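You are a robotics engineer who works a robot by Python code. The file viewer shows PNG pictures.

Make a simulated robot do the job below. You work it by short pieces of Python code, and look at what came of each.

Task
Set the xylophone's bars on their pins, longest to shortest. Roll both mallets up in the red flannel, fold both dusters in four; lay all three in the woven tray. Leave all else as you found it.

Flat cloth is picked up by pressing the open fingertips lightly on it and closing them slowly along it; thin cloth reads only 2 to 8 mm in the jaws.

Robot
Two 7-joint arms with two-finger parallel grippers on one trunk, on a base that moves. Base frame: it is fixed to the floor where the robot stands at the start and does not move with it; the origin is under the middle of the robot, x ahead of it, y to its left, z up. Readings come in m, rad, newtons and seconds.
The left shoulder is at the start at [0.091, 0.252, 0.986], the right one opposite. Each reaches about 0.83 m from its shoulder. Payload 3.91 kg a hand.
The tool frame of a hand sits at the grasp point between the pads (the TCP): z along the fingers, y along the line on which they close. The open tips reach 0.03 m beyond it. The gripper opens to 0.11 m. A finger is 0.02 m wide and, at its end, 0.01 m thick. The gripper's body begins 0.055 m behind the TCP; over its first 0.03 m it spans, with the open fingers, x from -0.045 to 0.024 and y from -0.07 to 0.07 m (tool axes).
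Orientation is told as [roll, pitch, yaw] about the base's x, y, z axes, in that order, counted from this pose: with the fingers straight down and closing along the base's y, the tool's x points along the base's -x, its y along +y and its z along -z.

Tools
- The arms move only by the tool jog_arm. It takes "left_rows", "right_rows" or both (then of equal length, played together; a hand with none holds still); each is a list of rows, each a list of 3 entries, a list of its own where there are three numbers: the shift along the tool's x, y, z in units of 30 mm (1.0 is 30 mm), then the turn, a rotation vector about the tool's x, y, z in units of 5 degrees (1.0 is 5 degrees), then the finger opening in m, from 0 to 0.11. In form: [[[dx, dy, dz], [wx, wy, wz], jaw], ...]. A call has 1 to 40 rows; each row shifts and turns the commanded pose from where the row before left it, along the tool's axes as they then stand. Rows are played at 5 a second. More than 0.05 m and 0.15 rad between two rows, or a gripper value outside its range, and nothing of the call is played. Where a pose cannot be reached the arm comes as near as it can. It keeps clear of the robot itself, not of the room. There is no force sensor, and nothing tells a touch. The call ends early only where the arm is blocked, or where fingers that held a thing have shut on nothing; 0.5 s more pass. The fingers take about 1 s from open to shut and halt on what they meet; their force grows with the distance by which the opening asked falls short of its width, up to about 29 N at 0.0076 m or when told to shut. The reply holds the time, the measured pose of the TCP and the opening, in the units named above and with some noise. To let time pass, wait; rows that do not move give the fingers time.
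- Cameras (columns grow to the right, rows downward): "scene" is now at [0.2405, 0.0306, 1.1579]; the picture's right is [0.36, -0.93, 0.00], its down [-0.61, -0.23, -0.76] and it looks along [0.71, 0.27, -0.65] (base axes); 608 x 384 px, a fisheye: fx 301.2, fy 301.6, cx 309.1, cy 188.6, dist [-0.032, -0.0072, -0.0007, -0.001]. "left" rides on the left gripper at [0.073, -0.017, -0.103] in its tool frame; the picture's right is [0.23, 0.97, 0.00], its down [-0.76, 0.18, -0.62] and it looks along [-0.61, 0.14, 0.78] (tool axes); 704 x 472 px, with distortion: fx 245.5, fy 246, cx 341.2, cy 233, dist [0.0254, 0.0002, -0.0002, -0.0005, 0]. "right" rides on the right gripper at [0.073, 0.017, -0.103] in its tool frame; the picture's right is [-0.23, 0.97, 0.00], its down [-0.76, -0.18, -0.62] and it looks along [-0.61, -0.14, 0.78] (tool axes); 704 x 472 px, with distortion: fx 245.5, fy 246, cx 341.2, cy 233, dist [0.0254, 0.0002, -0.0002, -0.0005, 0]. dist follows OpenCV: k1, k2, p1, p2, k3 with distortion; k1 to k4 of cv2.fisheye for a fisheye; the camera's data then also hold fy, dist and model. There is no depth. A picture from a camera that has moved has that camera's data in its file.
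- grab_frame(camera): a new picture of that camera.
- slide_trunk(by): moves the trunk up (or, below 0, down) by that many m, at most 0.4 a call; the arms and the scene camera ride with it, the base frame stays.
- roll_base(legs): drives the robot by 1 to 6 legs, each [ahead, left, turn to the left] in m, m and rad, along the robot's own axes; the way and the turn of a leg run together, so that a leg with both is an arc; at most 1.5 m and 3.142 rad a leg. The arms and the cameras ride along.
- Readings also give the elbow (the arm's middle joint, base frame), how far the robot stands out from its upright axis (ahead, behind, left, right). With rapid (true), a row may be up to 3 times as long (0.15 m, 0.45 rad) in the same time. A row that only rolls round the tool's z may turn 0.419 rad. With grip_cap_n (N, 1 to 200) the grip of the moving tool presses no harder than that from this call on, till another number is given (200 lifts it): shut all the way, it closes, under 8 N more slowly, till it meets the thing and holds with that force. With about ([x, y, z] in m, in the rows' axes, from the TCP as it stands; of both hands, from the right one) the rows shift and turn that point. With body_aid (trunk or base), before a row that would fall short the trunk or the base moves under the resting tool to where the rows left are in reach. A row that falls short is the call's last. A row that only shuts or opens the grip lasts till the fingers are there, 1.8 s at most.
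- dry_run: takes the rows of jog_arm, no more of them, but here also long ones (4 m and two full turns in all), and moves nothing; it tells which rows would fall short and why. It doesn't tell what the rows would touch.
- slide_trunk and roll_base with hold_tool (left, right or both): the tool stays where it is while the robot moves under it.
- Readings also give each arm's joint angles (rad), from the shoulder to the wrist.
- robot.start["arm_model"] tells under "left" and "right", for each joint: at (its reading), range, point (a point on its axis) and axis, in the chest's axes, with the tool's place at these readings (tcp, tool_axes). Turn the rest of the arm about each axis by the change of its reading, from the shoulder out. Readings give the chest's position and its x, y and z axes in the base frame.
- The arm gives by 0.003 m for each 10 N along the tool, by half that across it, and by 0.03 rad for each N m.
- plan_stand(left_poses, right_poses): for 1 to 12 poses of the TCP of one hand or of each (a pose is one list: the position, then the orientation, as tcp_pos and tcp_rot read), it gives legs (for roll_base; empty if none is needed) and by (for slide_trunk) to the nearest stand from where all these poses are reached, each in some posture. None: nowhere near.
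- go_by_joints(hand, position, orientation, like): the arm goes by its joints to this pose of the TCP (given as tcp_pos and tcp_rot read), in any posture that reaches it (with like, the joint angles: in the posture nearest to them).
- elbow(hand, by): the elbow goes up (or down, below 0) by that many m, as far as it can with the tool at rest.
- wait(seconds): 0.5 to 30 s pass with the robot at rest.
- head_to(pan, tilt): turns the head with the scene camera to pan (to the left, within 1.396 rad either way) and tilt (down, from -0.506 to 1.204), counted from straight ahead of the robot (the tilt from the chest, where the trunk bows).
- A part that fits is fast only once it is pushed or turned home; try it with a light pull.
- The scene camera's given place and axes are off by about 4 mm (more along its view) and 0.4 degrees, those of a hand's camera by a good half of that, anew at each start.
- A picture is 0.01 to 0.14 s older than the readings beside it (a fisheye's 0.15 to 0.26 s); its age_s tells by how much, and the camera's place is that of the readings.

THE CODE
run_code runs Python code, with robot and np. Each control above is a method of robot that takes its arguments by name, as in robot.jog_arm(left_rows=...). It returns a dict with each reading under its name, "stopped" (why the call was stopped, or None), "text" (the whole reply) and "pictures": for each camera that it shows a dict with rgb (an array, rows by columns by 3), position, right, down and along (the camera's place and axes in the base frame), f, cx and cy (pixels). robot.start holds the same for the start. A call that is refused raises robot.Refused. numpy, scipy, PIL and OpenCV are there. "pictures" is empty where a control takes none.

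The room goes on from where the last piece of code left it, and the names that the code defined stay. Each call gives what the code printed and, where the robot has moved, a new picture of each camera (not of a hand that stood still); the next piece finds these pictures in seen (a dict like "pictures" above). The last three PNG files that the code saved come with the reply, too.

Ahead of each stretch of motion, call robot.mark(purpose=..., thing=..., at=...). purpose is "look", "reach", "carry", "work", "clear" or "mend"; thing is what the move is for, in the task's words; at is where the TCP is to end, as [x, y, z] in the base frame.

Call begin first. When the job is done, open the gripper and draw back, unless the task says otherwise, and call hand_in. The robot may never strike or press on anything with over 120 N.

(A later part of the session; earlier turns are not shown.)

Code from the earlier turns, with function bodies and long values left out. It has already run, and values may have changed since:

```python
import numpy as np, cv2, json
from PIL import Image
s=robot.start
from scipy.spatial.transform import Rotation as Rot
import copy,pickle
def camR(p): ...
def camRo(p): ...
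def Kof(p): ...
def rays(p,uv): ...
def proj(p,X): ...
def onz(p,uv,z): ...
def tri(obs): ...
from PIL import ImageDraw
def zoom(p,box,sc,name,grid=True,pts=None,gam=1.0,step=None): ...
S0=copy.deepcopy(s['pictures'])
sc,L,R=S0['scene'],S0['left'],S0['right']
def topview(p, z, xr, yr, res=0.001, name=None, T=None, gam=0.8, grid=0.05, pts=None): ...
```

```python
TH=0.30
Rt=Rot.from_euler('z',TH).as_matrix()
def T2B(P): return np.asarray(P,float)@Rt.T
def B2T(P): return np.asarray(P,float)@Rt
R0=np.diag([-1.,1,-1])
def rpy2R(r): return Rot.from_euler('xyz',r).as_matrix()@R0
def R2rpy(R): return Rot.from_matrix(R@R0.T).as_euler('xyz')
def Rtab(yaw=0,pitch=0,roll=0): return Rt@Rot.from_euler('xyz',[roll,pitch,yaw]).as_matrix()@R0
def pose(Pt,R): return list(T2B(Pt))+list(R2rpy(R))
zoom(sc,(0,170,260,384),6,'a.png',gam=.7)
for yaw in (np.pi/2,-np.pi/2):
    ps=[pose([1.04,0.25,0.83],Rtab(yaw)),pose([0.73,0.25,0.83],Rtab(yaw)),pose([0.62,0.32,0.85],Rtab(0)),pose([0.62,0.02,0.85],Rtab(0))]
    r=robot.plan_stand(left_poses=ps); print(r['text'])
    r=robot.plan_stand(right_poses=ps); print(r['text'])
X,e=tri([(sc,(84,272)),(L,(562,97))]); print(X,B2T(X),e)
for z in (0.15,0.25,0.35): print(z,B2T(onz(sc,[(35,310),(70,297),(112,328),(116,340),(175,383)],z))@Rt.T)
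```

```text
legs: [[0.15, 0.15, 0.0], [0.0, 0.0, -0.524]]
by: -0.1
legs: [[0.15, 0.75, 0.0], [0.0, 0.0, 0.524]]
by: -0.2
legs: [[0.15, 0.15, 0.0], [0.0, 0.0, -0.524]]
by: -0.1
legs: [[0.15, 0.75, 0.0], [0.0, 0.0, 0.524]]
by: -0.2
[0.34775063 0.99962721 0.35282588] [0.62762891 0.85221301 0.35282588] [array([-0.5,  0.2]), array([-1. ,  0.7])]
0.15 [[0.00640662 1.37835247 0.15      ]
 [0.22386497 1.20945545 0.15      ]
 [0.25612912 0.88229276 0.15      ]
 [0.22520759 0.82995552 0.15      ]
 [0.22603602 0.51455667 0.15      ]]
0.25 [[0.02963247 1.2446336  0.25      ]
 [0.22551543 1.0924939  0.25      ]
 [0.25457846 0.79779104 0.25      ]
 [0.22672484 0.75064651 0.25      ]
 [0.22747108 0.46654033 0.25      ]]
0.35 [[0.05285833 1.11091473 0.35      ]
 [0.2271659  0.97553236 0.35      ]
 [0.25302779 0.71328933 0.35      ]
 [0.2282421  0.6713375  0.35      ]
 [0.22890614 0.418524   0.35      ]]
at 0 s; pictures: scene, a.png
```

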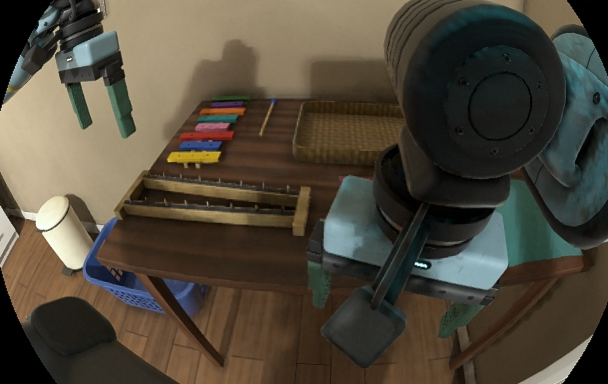

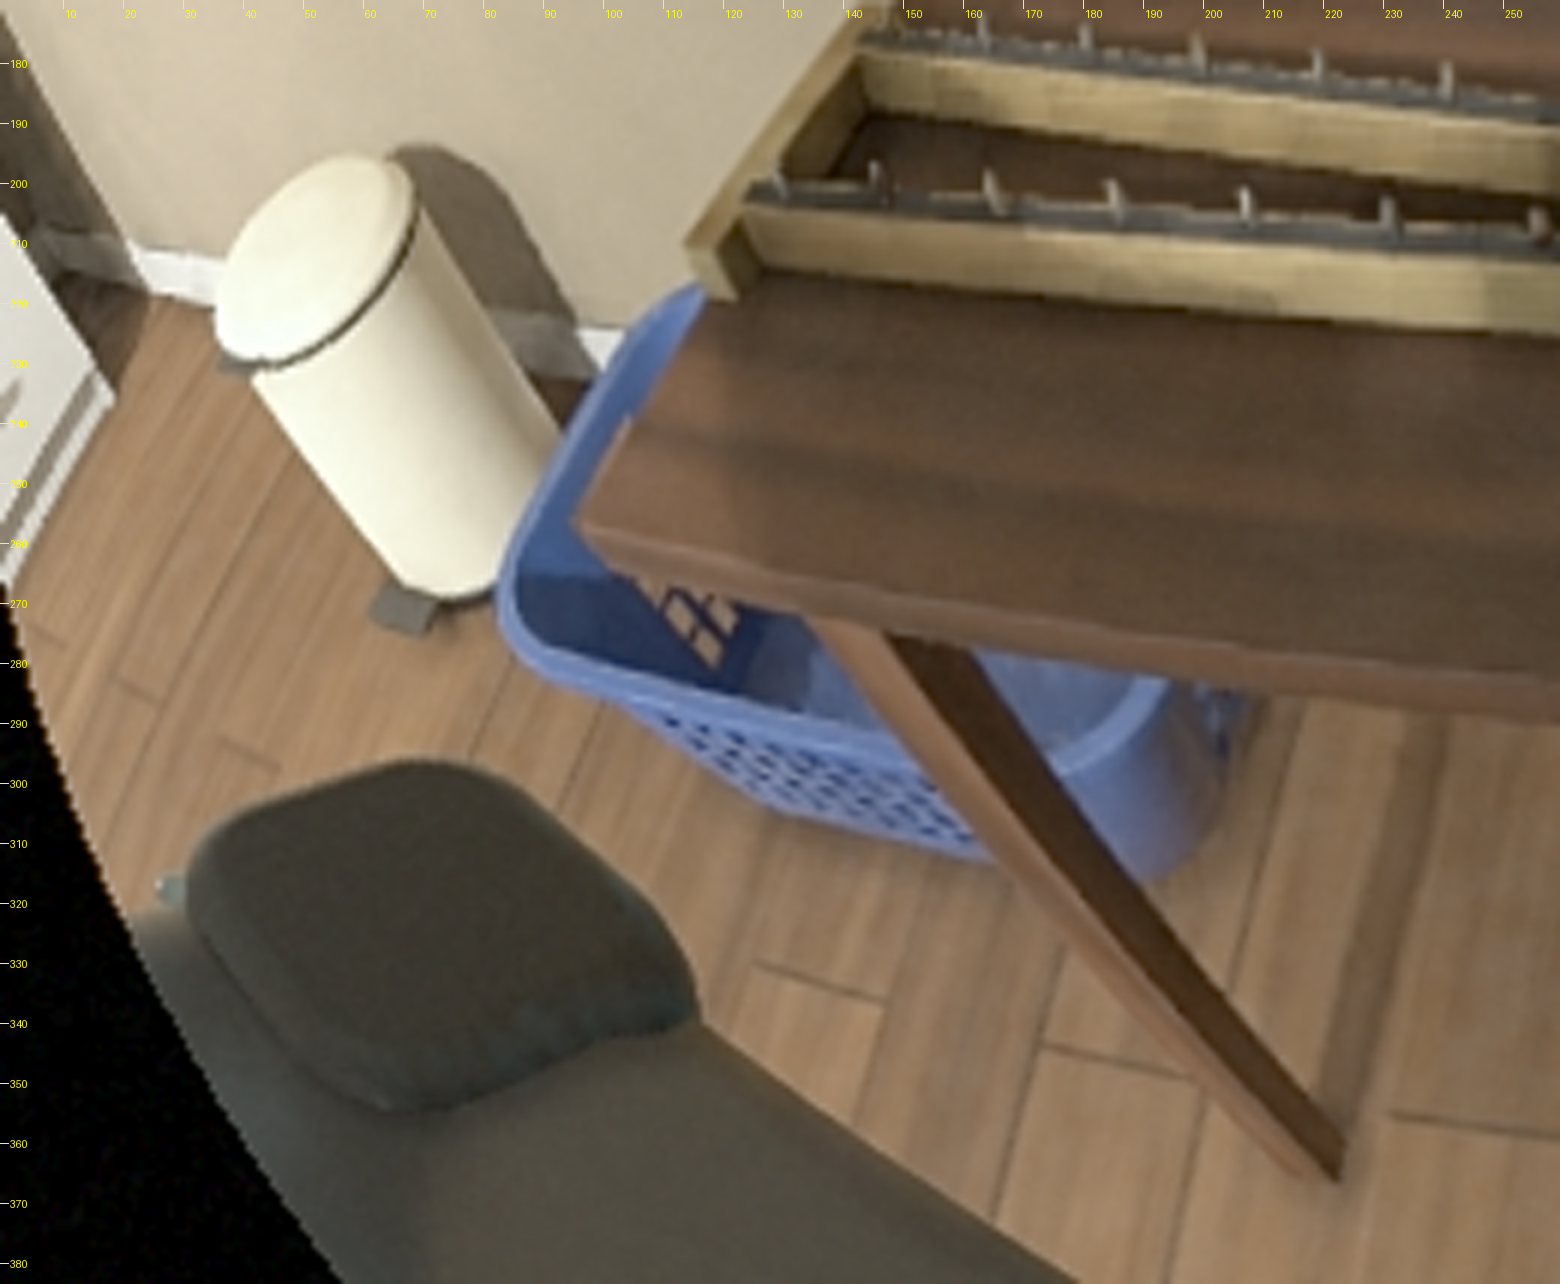

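```python
robot.mark(purpose="look",thing="floor beside the table",at=[0.4249,0.397,1.0283])
r=robot.head_to(pan=1.0,tilt=1.1); print(r['text'])
H1=r['pictures'].get('scene') or robot.grab_frame(camera='scene')['pictures']['scene']
zoom(H1,(0,0,608,384),2.5,'a.png',gam=.7)
r=robot.head_to(pan=-0.6,tilt=1.1); print(r['text'])
H2=r['pictures'].get('scene') or robot.grab_frame(camera='scene')['pictures']['scene']
zoom(H2,(0,0,608,384),2.5,'b.png',gam=.7)
print(H1['position'],H1['along'],H2['position'],H2['along'])
```

```text
time: 1.4
left_tcp_pos: [0.4249, 0.397, 1.0283]
left_tcp_rot: [-0.005, 0.005, 0.0]
left_gripper_width: 0.1101
left_joint angles: [2.937, 1.22, -1.723, 1.852, -1.154, 2.007, -2.433]
left_elbow: [0.1999, 0.5541, 1.0781]
right_tcp_pos: [0.3674, 0.0015, 0.9322]
right_tcp_rot: [-0.002, 0.005, -0.004]
right_gripper_width: 0.1101
right_joint angles: [2.443, 0.23, -1.363, 1.988, 1.897, -1.712, 1.808]
right_elbow: [0.411, -0.2991, 1.07]
trunk travel left (down, up): [-0.245, 0.269]
robot x, y, heading: [-0.0016, -0.0005, -0.001]
stands out: [0.48, 0.32, 0.62, 0.36]
chest position: [0.0744, 0.0, 0.9984]
chest axes: [[0.8042, 0.0, -0.5944], [0.0, 1.0, 0.0], [0.5944, 0.0, 0.8042]]
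head pan, tilt: [0.942, 1.065]
cut short: leg 1
time: 3.4
left_tcp_pos: [0.4249, 0.397, 1.0283]
left_tcp_rot: [-0.005, 0.007, 0.0]
left_gripper_width: 0.1101
left_joint angles: [2.937, 1.22, -1.723, 1.852, -1.154, 2.007, -2.433]
left_elbow: [0.1999, 0.5541, 1.0781]
right_tcp_pos: [0.3674, 0.0015, 0.9322]
right_tcp_rot: [-0.002, 0.005, -0.004]
right_gripper_width: 0.1101
right_joint angles: [2.443, 0.23, -1.363, 1.988, 1.897, -1.712, 1.808]
right_elbow: [0.411, -0.2991, 1.07]
trunk travel left (down, up): [-0.245, 0.269]
robot x, y, heading: [-0.0016, -0.0005, -0.001]
stands out: [0.48, 0.32, 0.62, 0.36]
chest position: [0.0744, 0.0, 0.9984]
chest axes: [[0.8042, 0.0, -0.5944], [0.0, 1.0, 0.0], [0.5944, 0.0, 0.8042]]
head pan, tilt: [-0.6, 1.098]
[0.1994 0.0534 1.1305] [ 0.2844  0.3918 -0.875 ] [ 0.2133 -0.036   1.1283] [ 0.3755 -0.2567 -0.8906]
at 3 s; pictures: scene, a.png, b.png
```

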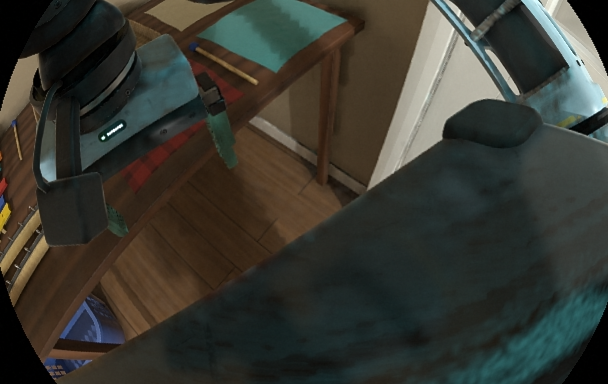

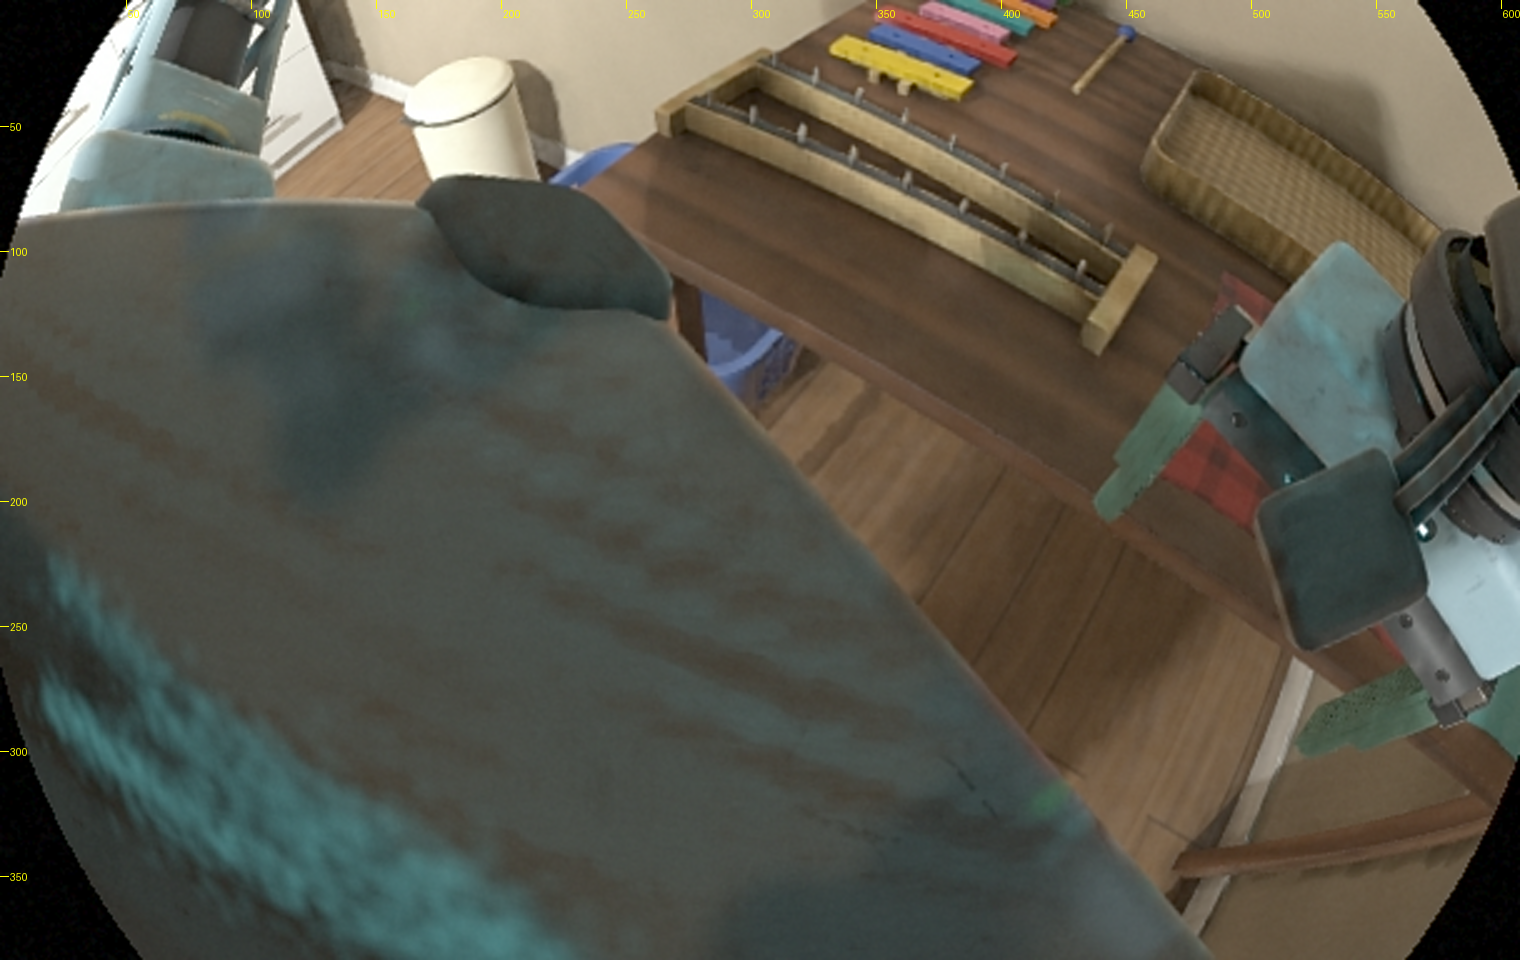

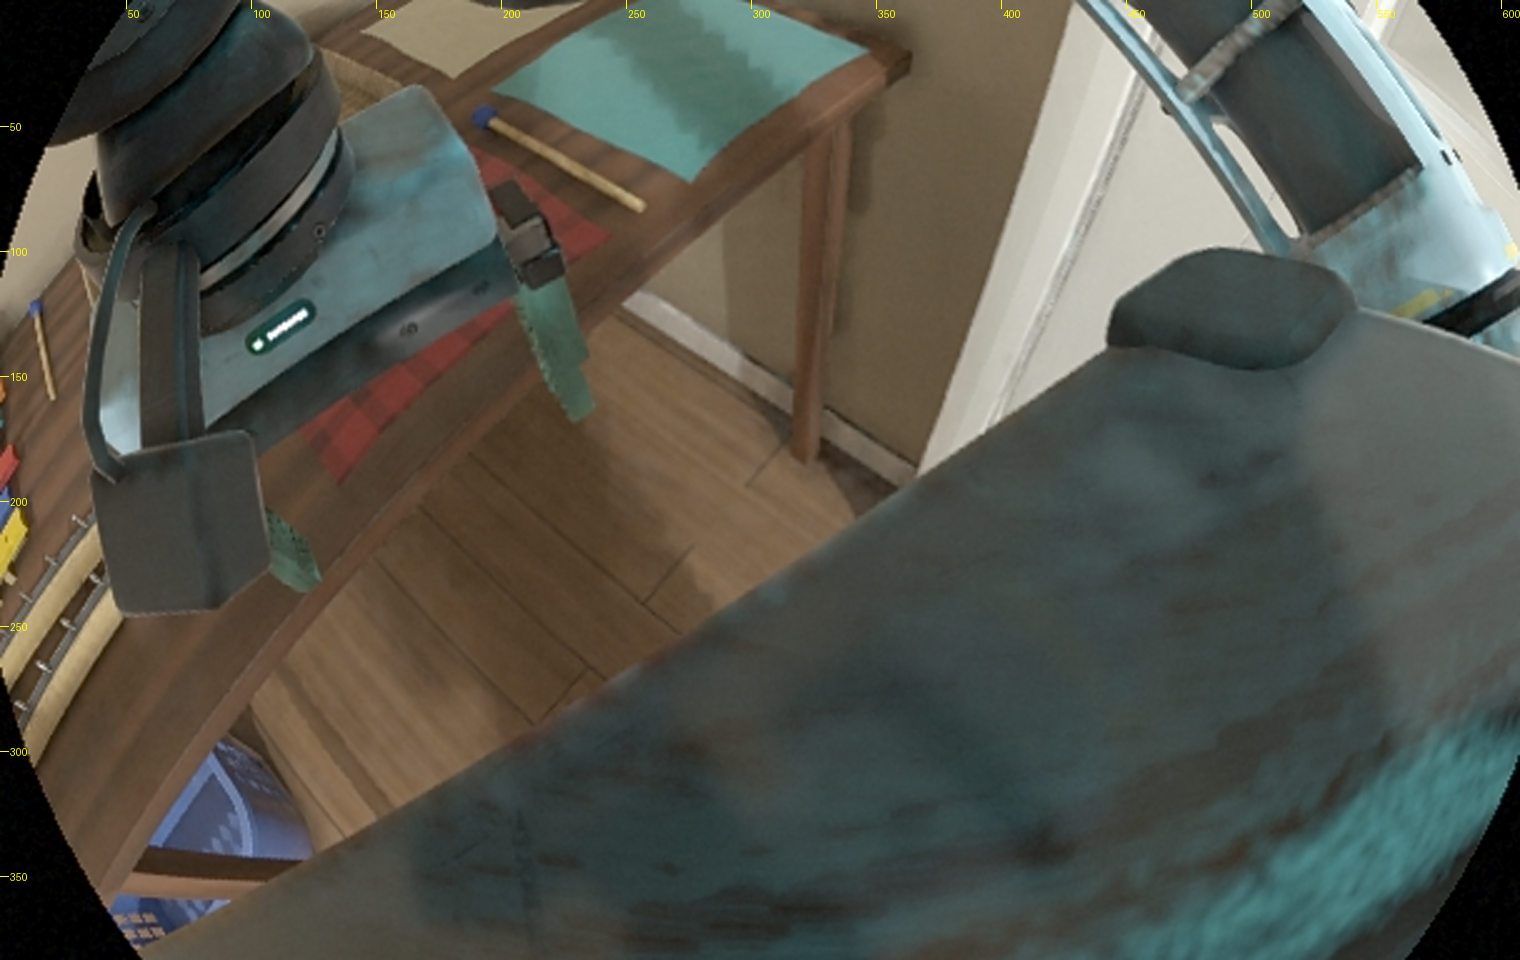

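```python
AM=robot.start['arm_model']
def fk(hand,q,full=False):
    m=AM[hand]; Rm=np.eye(3); t=np.zeros(3); pts=[];axs=[]
    for i in range(7):
        a=np.array(m['axis'][i]);a=a/np.linalg.norm(a);p=np.array(m['point'][i])
        pts.append(Rm@p+t);axs.append(Rm@a)
        Ri=Rot.from_rotvec(a*(q[i]-m['at'][i])).as_matrix()
        t=t+Rm@(p-Ri@p); Rm=Rm@Ri
    A=np.array(m['tool_axes']).T; U,_,Vt=np.linalg.svd(A); A=U@Vt
    P=Rm@np.array(m['tcp'])+t
    return (P,Rm@A,np.array(pts),np.array(axs)) if full else (P,Rm@A)
st=robot.start
Cp=np.array(st['chest position']);CR=np.array(st['chest axes']).T
for h in('left','right'):
    P,Rr=fk(h,st[h+'_joint angles']); print(Cp+CR@P,R2rpy(CR@Rr))
def ik(hand,P,Rr,Cp,CR,q0,w=1e-3,mar=0.03):
    rg=np.array(AM[hand]['range']); Pl=CR.T@(np.array(P)-Cp); Rl=CR.T@Rr
    lo,hi=rg[:,0]+mar,rg[:,1]-mar; q=np.clip(np.array(q0,float),lo,hi)
    for it in range(80):
        p,R_,pts,axs=fk(hand,q,True)
        e=np.r_[Pl-p,0.2*Rot.from_matrix(Rl@R_.T).as_rotvec()]
        if np.linalg.norm(e)<2e-4: break
        J=np.r_[np.cross(axs,p-pts).T,0.2*axs.T]
        free=np.ones(7,bool)
        for _ in range(3):
            Jf=J*free; dq=Jf.T@np.linalg.solve(Jf@Jf.T+w*np.eye(6),e)
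            bad=((q<=lo+1e-6)&(dq<0))|((q>=hi-1e-6)&(dq>0))
            if not (bad&free).any(): break
            free&=~bad
        n=np.abs(dq).max(); dq*=min(1,0.3/(n+1e-9)); q=np.clip(q+dq,lo,hi)
    return q,np.linalg.norm(e),Cp+CR@pts[3]
for u in (0.85,0.9,0.95,1.0,1.05,1.1):
    r=robot.plan_stand(left_poses=[pose([u,0.12,0.83],Rtab(0))],right_poses=[pose([u,-0.38,0.83],Rtab(0))]); print(u,r['text'].replace('\n',' '))
def tv(p,z,ur,vr,res=0.001,name='a.png',**k): return topview(p,z,ur,vr,res,name,T=T2B,**k)
_=tv(H2,0.785,(0.4,1.15),(-0.75,0.45),0.0008,'a.png')
_=tv(H1,0.81,(0.4,1.15),(-0.15,0.45),0.0006,'b.png')
_=tv(sc,0.81,(0.4,1.15),(-0.15,0.45),0.0006,'c.png')
```

```text
[0.42483298 0.397251   1.02848028] [-0.00533165  0.00488341  0.0009861 ]
[0.36689573 0.00125739 0.93170738] [-0.00366102  0.00692371 -0.00241292]
0.85 legs: [[0.3, 0.0, 0.0], [0.0, 0.0, 0.262]] by: 0.0
0.9 legs: [[0.375, 0.0, 0.0], [0.0, 0.0, 0.262]] by: 0.0
0.95 legs: [[0.375, 0.0, 0.0], [0.0, 0.0, 0.262]] by: 0.0
1.0 legs: [[0.45, -0.075, 0.0], [0.0, 0.0, 0.262]] by: 0.1
1.05 legs: [[0.45, -0.075, 0.0], [0.0, 0.0, 0.262]] by: 0.1
1.1 legs: None by: None
at 3 s; pictures: scene, a.png, b.png, c.png
```

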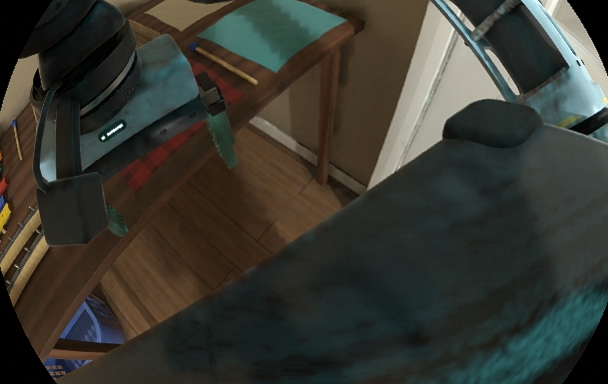

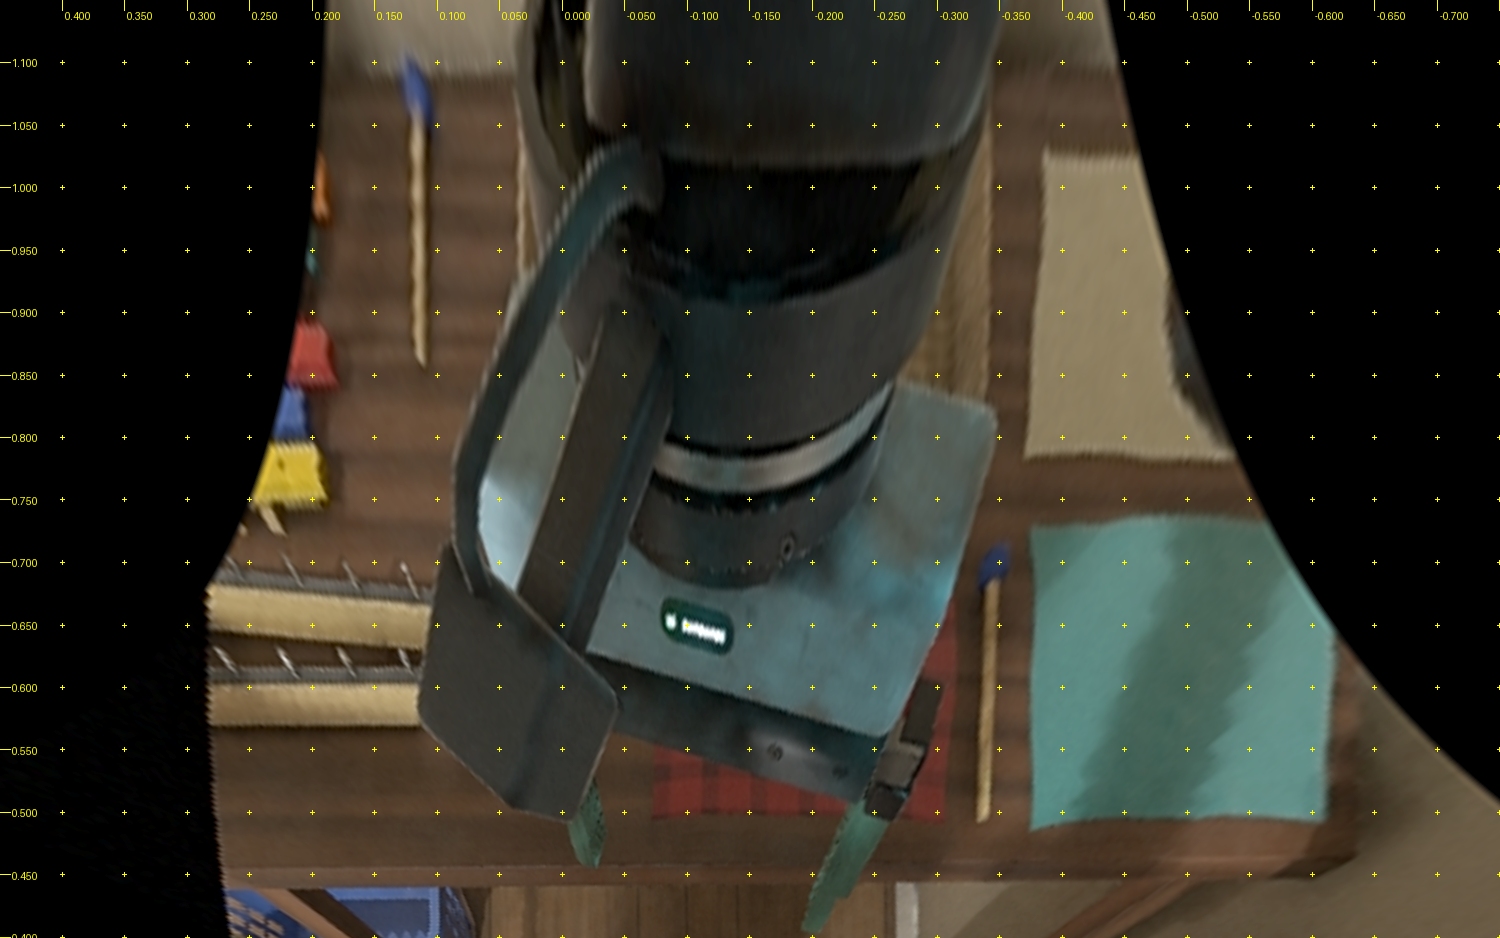

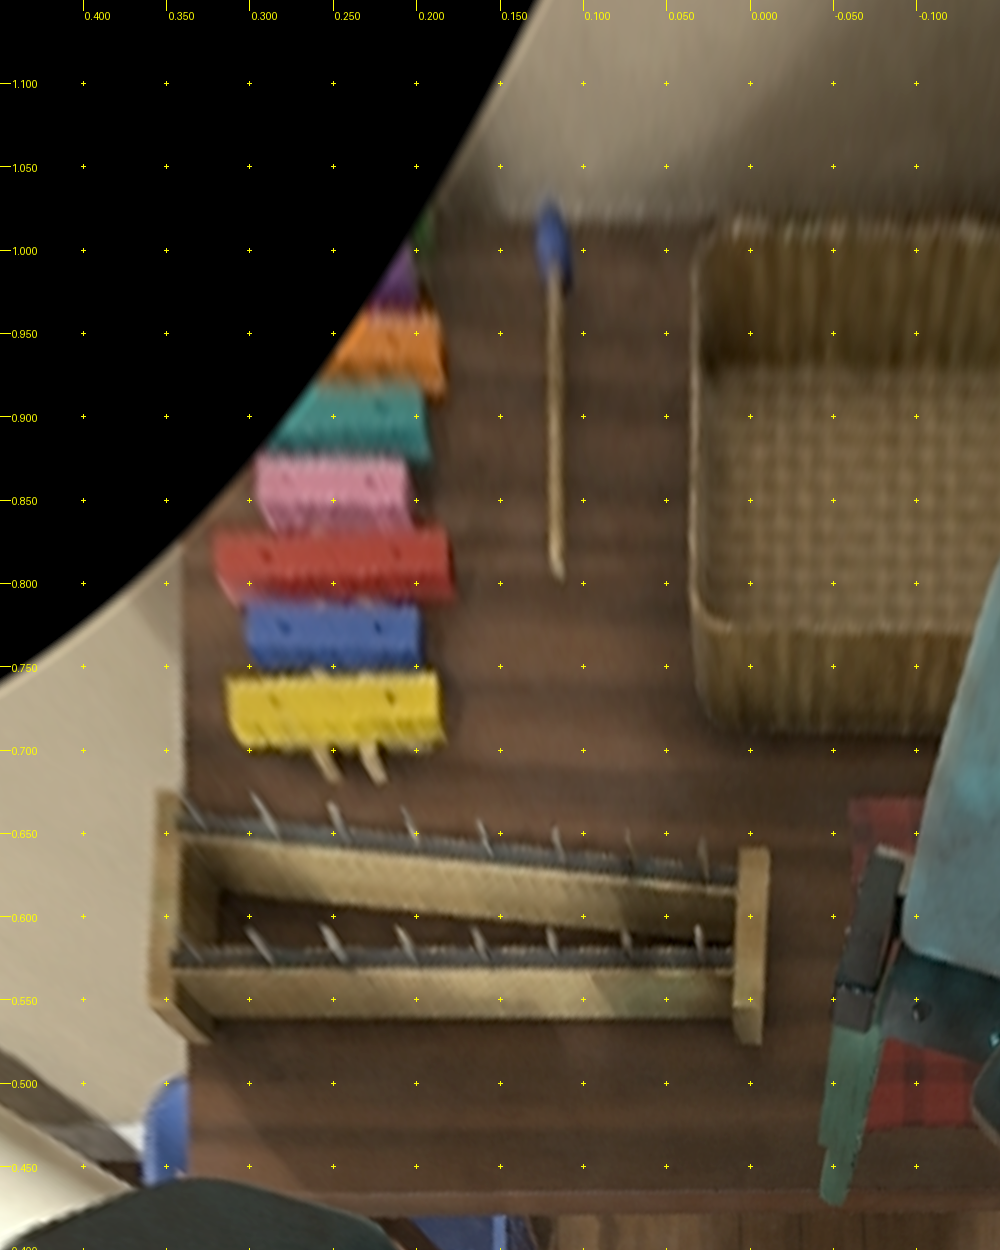

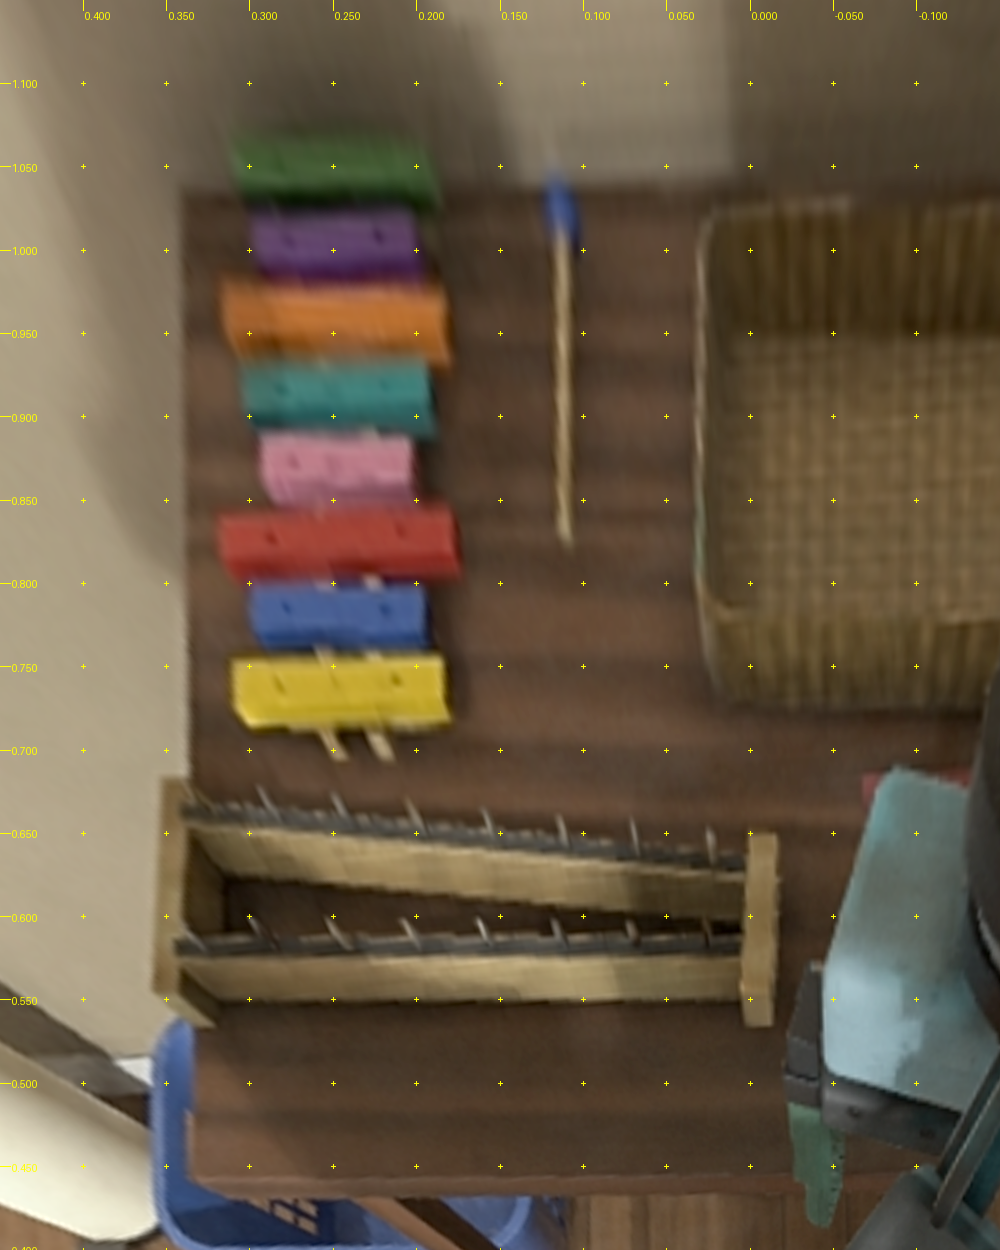

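```python
ST=dict(r) if False else dict(robot.start)
def cur(h,stt=None):
    stt=stt or ST
    return np.array(stt[h+'_tcp_pos']),rpy2R(stt[h+'_tcp_rot'])
def row(P0,Ra,P1,Rb,jaw):
    return [list(map(float,Ra.T@(P1-P0)/0.03)),list(map(float,np.degrees(Rot.from_matrix(Ra.T@Rb).as_rotvec())/5)),float(jaw)]
def Ry(yaw,pitch=0,roll=0): return Rot.from_euler('xyz',[roll,pitch,yaw]).as_matrix()@R0
P0,Ra=cur('left')
for rr in (0.55,0.6,0.62,0.65):
  for yaw in (0,1.57,-1.57):
    P1=np.array([0.091+rr,0.3,0.83])
    t=robot.dry_run(left_rows=[row(P0,Ra,P1,Ry(yaw),0.04)])['text']
    q,e,el=ik('left',P1,Ry(yaw),Cp,CR,ST['left_joint angles'])
    print(rr,yaw,t.replace('\n',' | ')[:400],'\n    mine',np.round(q,2),round(e,4))
```

```text
0.55 0 every row is in reach 
    mine [ 2.45  0.66 -1.89  1.26 -1.34  1.47 -2.59] 0.0001
0.55 1.57 every row is in reach 
    mine [ 2.49  0.65 -1.97  1.25 -1.29  1.43 -1.03] 0.0001
0.55 -1.57 left hand would fall short: row 1 (row 1: joint 6, 7 at its end (1 is at the shoulder); short by 0.187 m and 0.96 rad; another posture of the arm reaches the last pose; with body_aid the robot looks for a place from which the rows are in reach) 
    mine [ 2.94  0.61 -2.54  1.98 -1.84  0.85 -2.97] 0.1465
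0.6 0 every row is in reach 
    mine [ 2.38  0.49 -1.87  0.89 -1.32  1.51 -2.77] 0.0
0.6 1.57 every row is in reach 
    mine [ 2.42  0.48 -1.95  0.89 -1.25  1.48 -1.21] 0.0
0.6 -1.57 left hand would fall short: row 1 (row 1: joint 6, 7 at its end (1 is at the shoulder); short by 0.219 m and 0.995 rad; another posture of the arm reaches the last pose; with body_aid the robot looks for a place from which the rows are in reach) 
    mine [ 2.79  0.55 -2.54  1.77 -1.95  0.74 -2.97] 0.1552
0.62 0 every row is in reach 
    mine [ 2.35  0.39 -1.86  0.68 -1.31  1.53 -2.88] 0.0001
0.62 1.57 every row is in reach 
    mine [ 2.38  0.38 -1.94  0.68 -1.24  1.51 -1.31] 0.0001
0.62 -1.57 left hand would fall short: row 1 (row 1: joint 6, 7 at its end (1 is at the shoulder); short by 0.231 m and 1.012 rad; another posture of the arm reaches the last pose; with body_aid the robot looks for a place from which the rows are in reach) 
    mine [ 2.76  0.54 -2.54  1.71 -1.96  0.7  -2.97] 0.1603
0.65 0 left hand would fall short: row 1 (row 1: joint 7 at its end (1 is at the shoulder); short by 0.017 m and 0.0 rad; the last pose is in reach with the trunk moved by -0.1 m; with body_aid the robot looks for a place from which the rows are in reach) 
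    mine [ 2.26  0.28 -1.58  0.43 -1.57  1.58 -2.97] 0.0115
0.65 1.57 left hand would fall short: row 1 (row 1: the arm is stretched; short by 0.012 m and 0.052 rad; the last pose is in reach with the trunk moved by -0.1 m; with body_aid the robot looks for a place from which the rows are in reach) 
    mine [ 2.29  0.16 -1.92  0.19 -1.23  1.56 -1.55] 0.0075
0.65 -1.57 left hand would fall short: row 1 (row 1: joint 6, 7 at its end (1 is at the shoulder); short by 0.253 m and 1.03 rad; the last pose is in reach with the trunk moved by -0.1 m; with body_aid the robot looks for a place from which the rows are in reach) 
    mine [ 2.72  0.51 -2.54  1.62 -1.99  0.64 -2.97] 0.1683
at 3 s; pictures: scene
```

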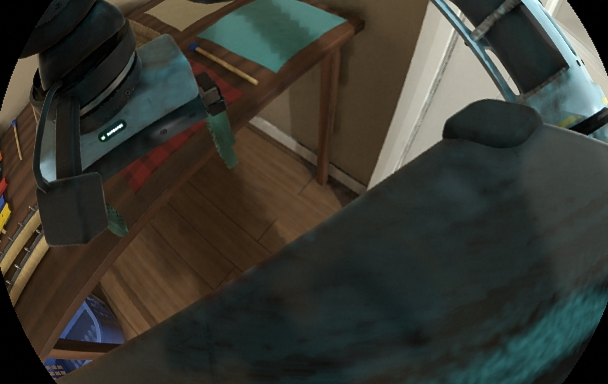

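```python
import re
for z in (0.63,0.73,0.83,0.95):
  for rr in (0.62,0.64,0.66,0.68,0.70,0.72,0.75):
    P1=np.array([0.091+rr,0.252,z])
    t=robot.dry_run(left_rows=[row(P0,Ra,P1,Ry(1.57),0.04)])['text']
    print(z,rr,t[40:230])
print()
for x,y in [(0.25,0.45),(0.3,0.4),(0.3,0.3),(0.35,0.25),(0.33,0.2),(0.35,0.1),(0.35,0.0),(0.3,0.1)]:
  for yaw in (0.4,3.1):
    P1=np.array([x,y,0.84]); Pm=np.array([0.5,0.35,0.9])
    t=robot.dry_run(left_rows=[row(P0,Ra,Pm,Ry(1.8),0.04),row(Pm,Ry(1.8),P1,Ry(yaw),0.04)])['text']
    print(x,y,yaw,t[:230])
```

```text
0.63 0.62 
0.63 0.64 : the arm is stretched; short by 0.024 m and 0.07 rad; the last pose is in reach with the trunk moved by -0.15 m; with body_aid the robot looks for a place from which the rows are in reach)
0.63 0.66 : the arm is stretched; short by 0.049 m and 0.14 rad; the last pose is in reach with the trunk moved by -0.1 m; with body_aid the robot looks for a place from which the rows are in reach)
0.63 0.68 : the arm is stretched; short by 0.075 m and 0.209 rad; the last pose is in reach with the trunk moved by -0.15 m; with body_aid the robot looks for a place from which the rows are in reach)
0.63 0.7 : the arm is stretched; short by 0.099 m and 0.279 rad; the last pose is in reach with the trunk moved by -0.2 m; with body_aid the robot looks for a place from which the rows are in reach)
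0.63 0.72 : the arm is stretched; short by 0.123 m and 0.332 rad; no clear posture reaches the last pose from here; it does with the base 0.1 m ahead and 0.0 to the left and the trunk moved by -0.15; 
0.63 0.75 : the arm is stretched; short by 0.159 m and 0.401 rad; no clear posture reaches the last pose from here; it does with the base 0.2 m ahead and 0.0 to the left; with body_aid the robot looks
0.73 0.62 
0.73 0.64 
0.73 0.66 : the arm is stretched; short by 0.027 m and 0.087 rad; the last pose is in reach with the trunk moved by -0.1 m; with body_aid the robot looks for a place from which the rows are in reach)
0.73 0.68 : the arm is stretched; short by 0.053 m and 0.175 rad; the last pose is in reach with the trunk moved by -0.15 m; with body_aid the robot looks for a place from which the rows are in reach)
0.73 0.7 : the arm is stretched; short by 0.078 m and 0.244 rad; no clear posture reaches the last pose from here; it does with the base 0.1 m ahead and 0.0 to the left and the trunk moved by -0.15; 
0.73 0.72 : the arm is stretched; short by 0.103 m and 0.314 rad; no clear posture reaches the last pose from here; it does with the base 0.1 m ahead and 0.0 to the left and the trunk moved by -0.15; 
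0.73 0.75 : the arm is stretched; short by 0.139 m and 0.401 rad; no clear posture reaches the last pose from here; it does with the base 0.2 m ahead and 0.0 to the left; with body_aid the robot looks
0.83 0.62 
0.83 0.64 
0.83 0.66 : the arm is stretched; short by 0.024 m and 0.087 rad; no clear posture reaches the last pose from here; it does with the base 0.1 m ahead and 0.0 to the left; it does with the tool turned 
0.83 0.68 : the arm is stretched; short by 0.049 m and 0.175 rad; no clear posture reaches the last pose from here; it does with the base 0.1 m ahead and 0.0 to the left; it does with the tool turned 
0.83 0.7 : the arm is stretched; short by 0.074 m and 0.262 rad; no clear posture reaches the last pose from here; it does with the base 0.1 m ahead and 0.0 to the left and the trunk moved by -0.15; 
0.83 0.72 : the arm is stretched; short by 0.097 m and 0.332 rad; no clear posture reaches the last pose from here; it does with the base 0.2 m ahead and 0.0 to the left; with body_aid the robot looks
0.83 0.75 : the arm is stretched; short by 0.133 m and 0.419 rad; no clear posture reaches the last pose from here; it does with the base 0.2 m ahead and 0.0 to the left; with body_aid the robot looks
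0.95 0.62 
0.95 0.64 : the arm is stretched; short by 0.019 m and 0.087 rad; no clear posture reaches the last pose from here; it does with the base 0.1 m ahead and 0.0 to the left; it does with the tool turned 
0.95 0.66 : the arm is stretched; short by 0.043 m and 0.175 rad; no clear posture reaches the last pose from here; it does with the base 0.1 m ahead and 0.0 to the left; it does with the tool turned 
0.95 0.68 : the arm is stretched; short by 0.066 m and 0.262 rad; no clear posture reaches the last pose from here; it does with the base 0.2 m ahead and 0.0 to the left; with body_aid the robot looks
0.95 0.7 : the arm is stretched; short by 0.089 m and 0.332 rad; no clear posture reaches the last pose from here; it does with the base 0.2 m ahead and 0.0 to the left; with body_aid the robot looks
0.95 0.72 : the arm is stretched; short by 0.111 m and 0.401 rad; no clear posture reaches the last pose from here; it does with the base 0.2 m ahead and 0.0 to the left; with body_aid the robot looks
0.95 0.75 : the arm is stretched; short by 0.144 m and 0.506 rad; no clear posture reaches the last pose from here; it does with the base 0.2 m ahead and 0.0 to the left; with body_aid the robot looks

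0.25 0.45 0.4 every row is in reach
0.25 0.45 3.1 every row is in reach
0.3 0.4 0.4 every row is in reach
0.3 0.4 3.1 every row is in reach
0.3 0.3 0.4 left hand would fall short: row 2 (row 2: joint 4 at its end (1 is at the shoulder); short by 0.038 m and 0.244 rad; the last pose is in reach with the trunk moved by -0.15 m; with body_aid the robot looks for a place from which t
0.3 0.3 3.1 left hand would fall short: row 2 (row 2: joint 4 at its end (1 is at the shoulder); short by 0.038 m and 0.209 rad; the last pose is in reach with the trunk moved by -0.15 m; with body_aid the robot looks for a place from which t
0.35 0.25 0.4 every row is in reach
0.35 0.25 3.1 every row is in reach
0.33 0.2 0.4 left hand would fall short: row 2 (row 2: joint 4 at its end (1 is at the shoulder); short by 0.011 m and 0.07 rad; the last pose is in reach with the trunk moved by -0.1 m; with body_aid the robot looks for a place from which the
0.33 0.2 3.1 left hand would fall short: row 2 (row 2: joint 4 at its end (1 is at the shoulder); short by 0.01 m and 0.052 rad; the last pose is in reach with the trunk moved by -0.1 m; with body_aid the robot looks for a place from which the
0.35 0.1 0.4 left hand would fall short: row 2 (row 2: the arm would meet the other arm; short by 0.017 m and 0.087 rad; the last pose is in reach with the trunk moved by -0.05 m; with body_aid the robot looks for a place from which the rows a
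0.35 0.1 3.1 left hand would fall short: row 2 (row 2: the arm would meet the other arm; short by 0.018 m and 0.07 rad; the last pose is in reach with the trunk moved by -0.05 m; with body_aid the robot looks for a place from which the rows ar
0.35 0.0 0.4 left hand would fall short: row 2 (row 2: the arm would meet the other arm; short by 0.117 m and 0.419 rad; the last pose is in reach with the trunk moved by 0.15 m; with body_aid the robot looks for a place from which the rows ar
0.35 0.0 3.1 left hand would fall short: row 2 (row 2: the arm would meet the other arm; short by 0.118 m and 0.401 rad; the last pose is in reach with the trunk moved by 0.15 m; with body_aid the robot looks for a place from which the rows ar
0.3 0.1 0.4 every row is in reach
0.3 0.1 3.1 every row is in reach
at 3 s; pictures: scene
```

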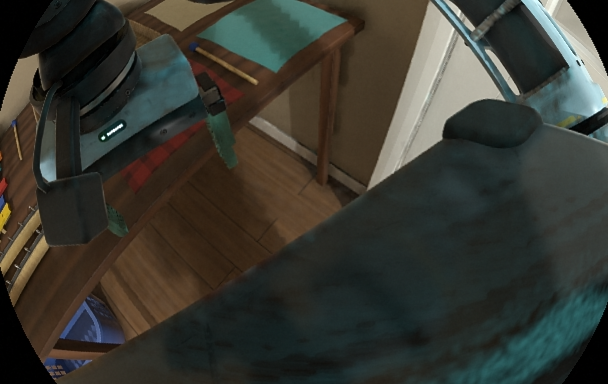

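```python
np.set_printoptions(precision=4,suppress=True,linewidth=170)
X,e=tri([(sc,(112,328)),(H1,(268,117))]); print('chest corner',X,e)
print('basket bottom',B2T(onz(sc,[(190,316),(203,298),(208,286),(128,304)],0)),B2T(onz(R,[(535,90),(533,125)],0)),B2T(onz(H2,[(124,330)],0)))
X,e=tri([(sc,(185,292)),(R,(572,90))]); print('basket rim',B2T(X),e)
def vline(obs):
    A=[];b=[]
    for p,uv in obs:
        d=rays(p,uv)[0]; n=np.array([-d[1],d[0]]);n/=np.linalg.norm(n); A.append(n);b.append(n@p['position'][:2])
    return np.linalg.lstsq(np.array(A),np.array(b),rcond=None)[0]
print('door edge',B2T(np.r_[vline([(R,(240,116)),(R,(0,303)),(H2,(368,188)),(H2,(424,5))]),0]))
for p,uv in [(R,(240,116)),(R,(0,303)),(H2,(368,188)),(H2,(424,5))]: print(B2T(p['position']),B2T(rays(p,uv)[0]))
print('wall base',B2T(onz(sc,[(30,220),(97,233)],0)),B2T(onz(H2,[(250,123),(355,198)],0)))
def Rbar(yaw,tilt): # tilt about the closing axis, wrist moves away from the camera side
    return Rtab(yaw)@Rot.from_euler('y',tilt).as_matrix()
TILT=np.radians(20)
print(B2T(Rbar(0,TILT).T))
bars=dict(red=0.83,orange=0.96,yellow=0.74,green=1.05,teal=0.915,blue=0.785,purple=1.005,pink=0.87)
def emul(cu,cv,rel):
    c=T2B([cu,cv,0]); Rb=Rot.from_euler('z',TH+rel).as_matrix()
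    return lambda Pt,Rr:(Rb.T@(T2B(Pt)-c),Rb.T@Rr)
for stand in [(0.27,0.0,-0.3),(0.25,0.05,-0.45),(0.22,0.08,-0.6),(0.27,0.05,-0.3)]:
    f=emul(*stand); out=[]; q=np.array(ST['left_joint angles'])
    for i,(n,u) in enumerate(bars.items()):
        for Pt,Rr in [([u,0.26,0.83],Rbar(np.pi/2,TILT)),([0.62,0.33-0.0435*i,0.85],Rbar(0,TILT))]:
            P,R_=f(Pt,Rr); q,e,el=ik('left',P,R_,Cp,CR,q,mar=0.08); out.append(round(e,3))
            if n in('red','green','pink'): print('   ',n,np.round(q,2))
    print(stand,out)
```

```text
chest corner [0.2426 0.1476 1.0199] [array([-0.4, -0.3]), array([0.3, 0.5])]
basket bottom [[0.7093 0.506  0.    ]
 [0.8105 0.4698 0.    ]
 [0.877  0.4629 0.    ]
 [0.6944 0.8476 0.    ]] [[0.7762 0.4517 0.    ]
 [0.9046 0.436  0.    ]] [[0.7459 0.4544 0.    ]]
basket rim [ 0.8385  0.5683 -0.0069] [array([ 0.9, -1.6]), array([ 0.5, -2.9])]
door edge [ 0.2953 -0.4707  0.    ]
[ 0.2867 -0.0692  1.0353] [ 0.0059 -0.4093 -0.9124]
[ 0.2867 -0.0692  1.0353] [ 0.027  -0.9313 -0.3633]
[ 0.1931 -0.0974  1.1283] [ 0.1262 -0.4718 -0.8726]
[ 0.1931 -0.0974  1.1283] [ 0.246  -0.8809 -0.4043]
wall base [[1.0711 2.1836 0.    ]
 [1.0878 1.3103 0.    ]] [[ 1.0031 -0.6511  0.    ]
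 [ 0.374  -0.6335  0.    ]]
[[-0.9397  0.      0.342 ]
 [-0.      1.      0.    ]
 [-0.342   0.     -0.9397]]
    red [ 2.65  1.48 -1.98  1.93 -1.26  1.36 -0.85]
    red [ 2.33  1.85 -1.5   2.42 -1.17  1.93 -2.19]
    green [ 2.25  0.76 -1.58  0.6  -1.23  1.56 -1.43]
    green [ 2.31  1.37 -1.52  2.43 -1.05  1.73 -1.73]
    pink [ 2.28  1.39 -1.59  1.76 -1.27  1.4  -0.91]
    pink [ 2.31  0.74 -1.54  2.29 -1.11  1.5  -1.29]
(0.27, 0.0, -0.3) [np.float64(0.0), np.float64(0.0), np.float64(0.0), np.float64(0.009), np.float64(0.0), np.float64(0.016), np.float64(0.0), np.float64(0.017), np.float64(0.0), np.float64(0.012), np.float64(0.0), np.float64(0.002), np.float64(0.0), np.float64(0.0), np.float64(0.0), np.float64(0.0)]
    red [ 2.69  1.61 -1.97  1.99 -1.32  1.4  -0.75]
    red [ 2.35  1.93 -1.52  2.43 -1.12  1.93 -2.09]
    green [ 2.26  0.96 -1.59  0.77 -1.23  1.52 -1.31]
    green [ 2.33  1.42 -1.54  2.43 -1.03  1.7  -1.63]
    pink [ 2.32  1.52 -1.62  1.83 -1.3   1.39 -0.83]
    pink [ 2.34  0.8  -1.57  2.27 -1.11  1.46 -1.24]
(0.25, 0.05, -0.45) [np.float64(0.0), np.float64(0.012), np.float64(0.0), np.float64(0.021), np.float64(0.0), np.float64(0.025), np.float64(0.0), np.float64(0.022), np.float64(0.0), np.float64(0.014), np.float64(0.0), np.float64(0.002), np.float64(0.0), np.float64(0.0), np.float64(0.0), np.float64(0.0)]
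    red [ 2.73  1.77 -1.94  1.97 -1.37  1.48 -0.74]
    red [ 2.32  2.08 -1.48  2.43 -1.13  1.93 -2.09]
    green [ 2.23  1.09 -1.52  0.73 -1.28  1.54 -1.33]
    green [ 2.27  1.57 -1.47  2.43 -1.04  1.72 -1.63]
    pink [ 2.21  1.66 -1.51  1.81 -1.3   1.4  -0.83]
    pink [ 2.25  0.95 -1.48  2.26 -1.14  1.54 -1.22]
(0.22, 0.08, -0.6) [np.float64(0.0), np.float64(0.008), np.float64(0.0), np.float64(0.018), np.float64(0.0), np.float64(0.021), np.float64(0.0), np.float64(0.019), np.float64(0.0), np.float64(0.012), np.float64(0.0), np.float64(0.0), np.float64(0.0), np.float64(0.0), np.float64(0.0), np.float64(0.0)]
    red [ 2.64  1.37 -1.99  1.97 -1.26  1.28 -0.73]
    red [ 2.74  1.69 -1.91  2.43 -1.11  1.9  -1.98]
    green [ 2.41  0.7  -2.04  0.69 -0.87  1.4  -1.38]
    green [ 2.75  1.14 -2.01  2.43 -1.    1.48 -1.66]
    pink [ 2.86  1.22 -2.32  1.81 -1.13  1.17 -0.86]
    pink [ 2.72  0.51 -1.97  2.18 -0.89  1.15 -1.46]
(0.27, 0.05, -0.3) [np.float64(0.0), np.float64(0.01), np.float64(0.0), np.float64(0.016), np.float64(0.0), np.float64(0.016), np.float64(0.0), np.float64(0.011), np.float64(0.0), np.float64(0.0), np.float64(0.0), np.float64(0.0), np.float64(0.0), np.float64(0.0), np.float64(0.0), np.float64(0.0)]
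at 3 s; pictures: none, as the robot has not moved
```

```python
for z in (0.0,0.15,0.3): print(z,'\n',onz(R,[(c,0) for c in (200,260,320,380,440,500,560,620)],z)[:,:2].T)
for z in (0.0,0.15,0.3): print(z,'\n',onz(L,[(c,0) for c in (100,200,260,320,380,440)],z)[:,:2].T)
# gripper body in tool frame
def toolcam(p,P,Rr):
    q=dict(p); q['position']=Rr.T@(p['position']-P)
    for k in('right','down','along'): q[k]=Rr.T@p[k]
    return q
LC=toolcam(L,*cur('left',robot.start)); RC=toolcam(R,*cur('right',robot.start))
print(LC['position'],LC['right'],LC['down'],LC['along'])
def onplane(p,uv,ax,val):
    d=rays(p,uv); t=(val-p['position'][ax])/d[:,ax]; return p['position']+d*t[:,None]
print(onplane(LC,[(95,300),(152,239),(533,298),(579,361),(75,283),(110,307),(572,364)],0,0.024))
print(onplane(LC,[(233,154),(249,157),(249,183),(435,197),(422,220),(446,198)],2,0.03))
for v in (-0.05,0.0,0.05,0.1,0.15,0.2):
    r=robot.plan_stand(left_poses=[pose([0.98,v+0.28,0.83],Rtab(0.5))],right_poses=[pose([0.85,v-0.3,0.83],Rtab(0))]); 
    lg=r['legs']; print(v,lg,r['by'],None if not lg else B2T([lg[0][0],lg[0][1],0]))
```

```text
0.0 
 [[ 0.1198  0.1588  0.1993  0.2412  0.2844  0.3285  0.3733  0.4186]
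 [-0.3832 -0.2064 -0.029   0.1481  0.3243  0.4986  0.6704  0.8391]]
0.15 
 [[ 0.1451  0.1784  0.2131  0.2489  0.2858  0.3235  0.3619  0.4006]
 [-0.325  -0.1738 -0.0221  0.1294  0.28    0.4291  0.576   0.7202]]
0.3 
 [[ 0.1704  0.1981  0.2268  0.2566  0.2873  0.3186  0.3505  0.3826]
 [-0.2668 -0.1412 -0.0152  0.1106  0.2357  0.3595  0.4815  0.6013]]
0.0 
 [[ 0.4545  0.3731  0.3253  0.2788  0.2338  0.1905]
 [-0.4116 -0.0972  0.0946  0.2878  0.4816  0.675 ]]
0.15 
 [[ 0.4409  0.3703  0.3289  0.2886  0.2495  0.2119]
 [-0.3065 -0.0339  0.1325  0.3001  0.4682  0.6359]]
0.3 
 [[ 0.4273  0.3675  0.3324  0.2983  0.2652  0.2334]
 [-0.2015  0.0294  0.1704  0.3123  0.4547  0.5968]]
[ 0.0736 -0.0172 -0.1021] [ 0.227   0.9739 -0.0002] [-0.7612  0.1773 -0.6238] [-0.6075  0.1417  0.7816]
[[ 0.024  -0.0539 -0.0724]
 [ 0.024  -0.0541 -0.0544]
 [ 0.024   0.0565 -0.0534]
 [ 0.024   0.056  -0.0724]
 [ 0.024  -0.0594 -0.0693]
 [ 0.024  -0.0507 -0.0735]
 [ 0.024   0.0531 -0.0735]]
[[ 0.0111 -0.0631  0.03  ]
 [ 0.0114 -0.0547  0.03  ]
 [-0.0047 -0.0548  0.03  ]
 [ 0.0115  0.0565  0.03  ]
 [-0.0063  0.0561  0.03  ]
 [ 0.0124  0.0634  0.03  ]]
-0.05 [[0.375, 0.0, 0.0]] 0.1 [ 0.3583 -0.1108  0.    ]
0.0 [[0.3, 0.15, 0.0]] 0.0 [0.3309 0.0546 0.    ]
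0.05 [[0.3, 0.15, 0.0]] 0.0 [0.3309 0.0546 0.    ]
0.1 [[0.3, 0.15, 0.0]] 0.0 [0.3309 0.0546 0.    ]
0.15 [[0.3, 0.15, 0.0]] 0.0 [0.3309 0.0546 0.    ]
0.2 [[0.3, 0.15, 0.0]] 0.0 [0.3309 0.0546 0.    ]
at 3 s; pictures: scene
```

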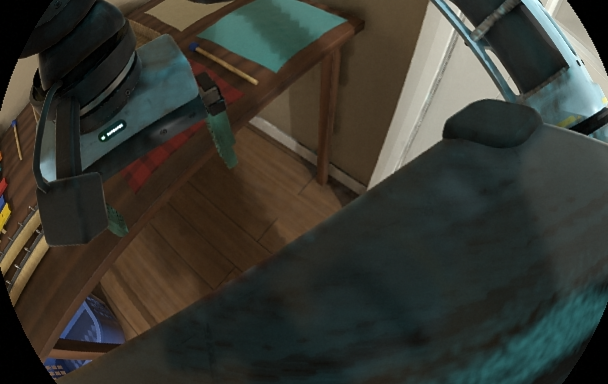

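```python
def upd(r):
    global ST
    if 'left_tcp_pos' in r: ST=r
    if r.get('stopped'): print('STOPPED',r['stopped'])
    return r
def show():
    for h in('left','right'):
        P,Rr=cur(h); print(h,'T',B2T(P),'rpy',np.degrees(R2rpy(Rt.T@Rr)).round(1),'w',ST[h+'_gripper_width'],'q',ST[h+'_joint angles'],'el',B2T(ST[h+'_elbow']))
    x,y,hd=ST['robot x, y, heading']; print('base',B2T([x,y,0])[:2],round(hd-TH,3),'chest',ST['chest position'],'t',ST['time'])
def grab(c): return robot.grab_frame(camera=c)['pictures'][c]
robot.mark(purpose="reach",thing="xylophone's bars",at=[0.645,0.513,1.028])
r=upd(robot.roll_base(legs=[[0.221,0.117,0]])); print(r['text'])
r=upd(robot.head_to(pan=0.7,tilt=0.85))
show()
L1=grab('left');R1=grab('right');H3=grab('scene')
zoom(L1,(0,0,704,472),2.5,'a.png',gam=.8)
zoom(H3,(0,0,608,384),2.8,'b.png',gam=.8)
```

```text
time: 5.6
left_tcp_pos: [0.6481, 0.5129, 1.0281]
left_tcp_rot: [-0.005, 0.007, 0.0]
left_gripper_width: 0.1101
left_joint angles: [2.937, 1.22, -1.723, 1.852, -1.154, 2.007, -2.433]
left_elbow: [0.423, 0.6701, 1.078]
right_tcp_pos: [0.5907, 0.1176, 0.932]
right_tcp_rot: [-0.003, 0.005, -0.004]
right_gripper_width: 0.1101
right_joint angles: [2.443, 0.23, -1.363, 1.988, 1.895, -1.712, 1.808]
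right_elbow: [0.634, -0.1829, 1.0701]
trunk travel left (down, up): [-0.245, 0.269]
robot x, y, heading: [0.2238, 0.1165, 0.001]
stands out: [0.48, 0.32, 0.62, 0.36]
chest position: [0.298, 0.1158, 0.9984]
chest axes: [[0.8041, -0.0001, -0.5946], [0.0, 1.0, -0.0001], [0.5946, 0.0001, 0.8041]]
head pan, tilt: [-0.6, 1.098]
left T [0.7709 0.2985 1.0283] rpy [ -0.3   0.4 -17.2] w 0.1101 q [2.937, 1.22, -1.723, 1.852, -1.154, 2.007, -2.433] el [0.6021 0.5152 1.078 ]
right T [ 0.5994 -0.0623  0.9321] rpy [ -0.1   0.3 -17.4] w 0.1101 q [2.443, 0.23, -1.363, 1.988, 1.897, -1.712, 1.808] el [ 0.5516 -0.3621  1.0701]
base [0.2486 0.0453] -0.299 chest [0.2981, 0.1159, 0.9985] t 7.5
at 7 s; pictures: scene, right, left, a.png, b.png
```

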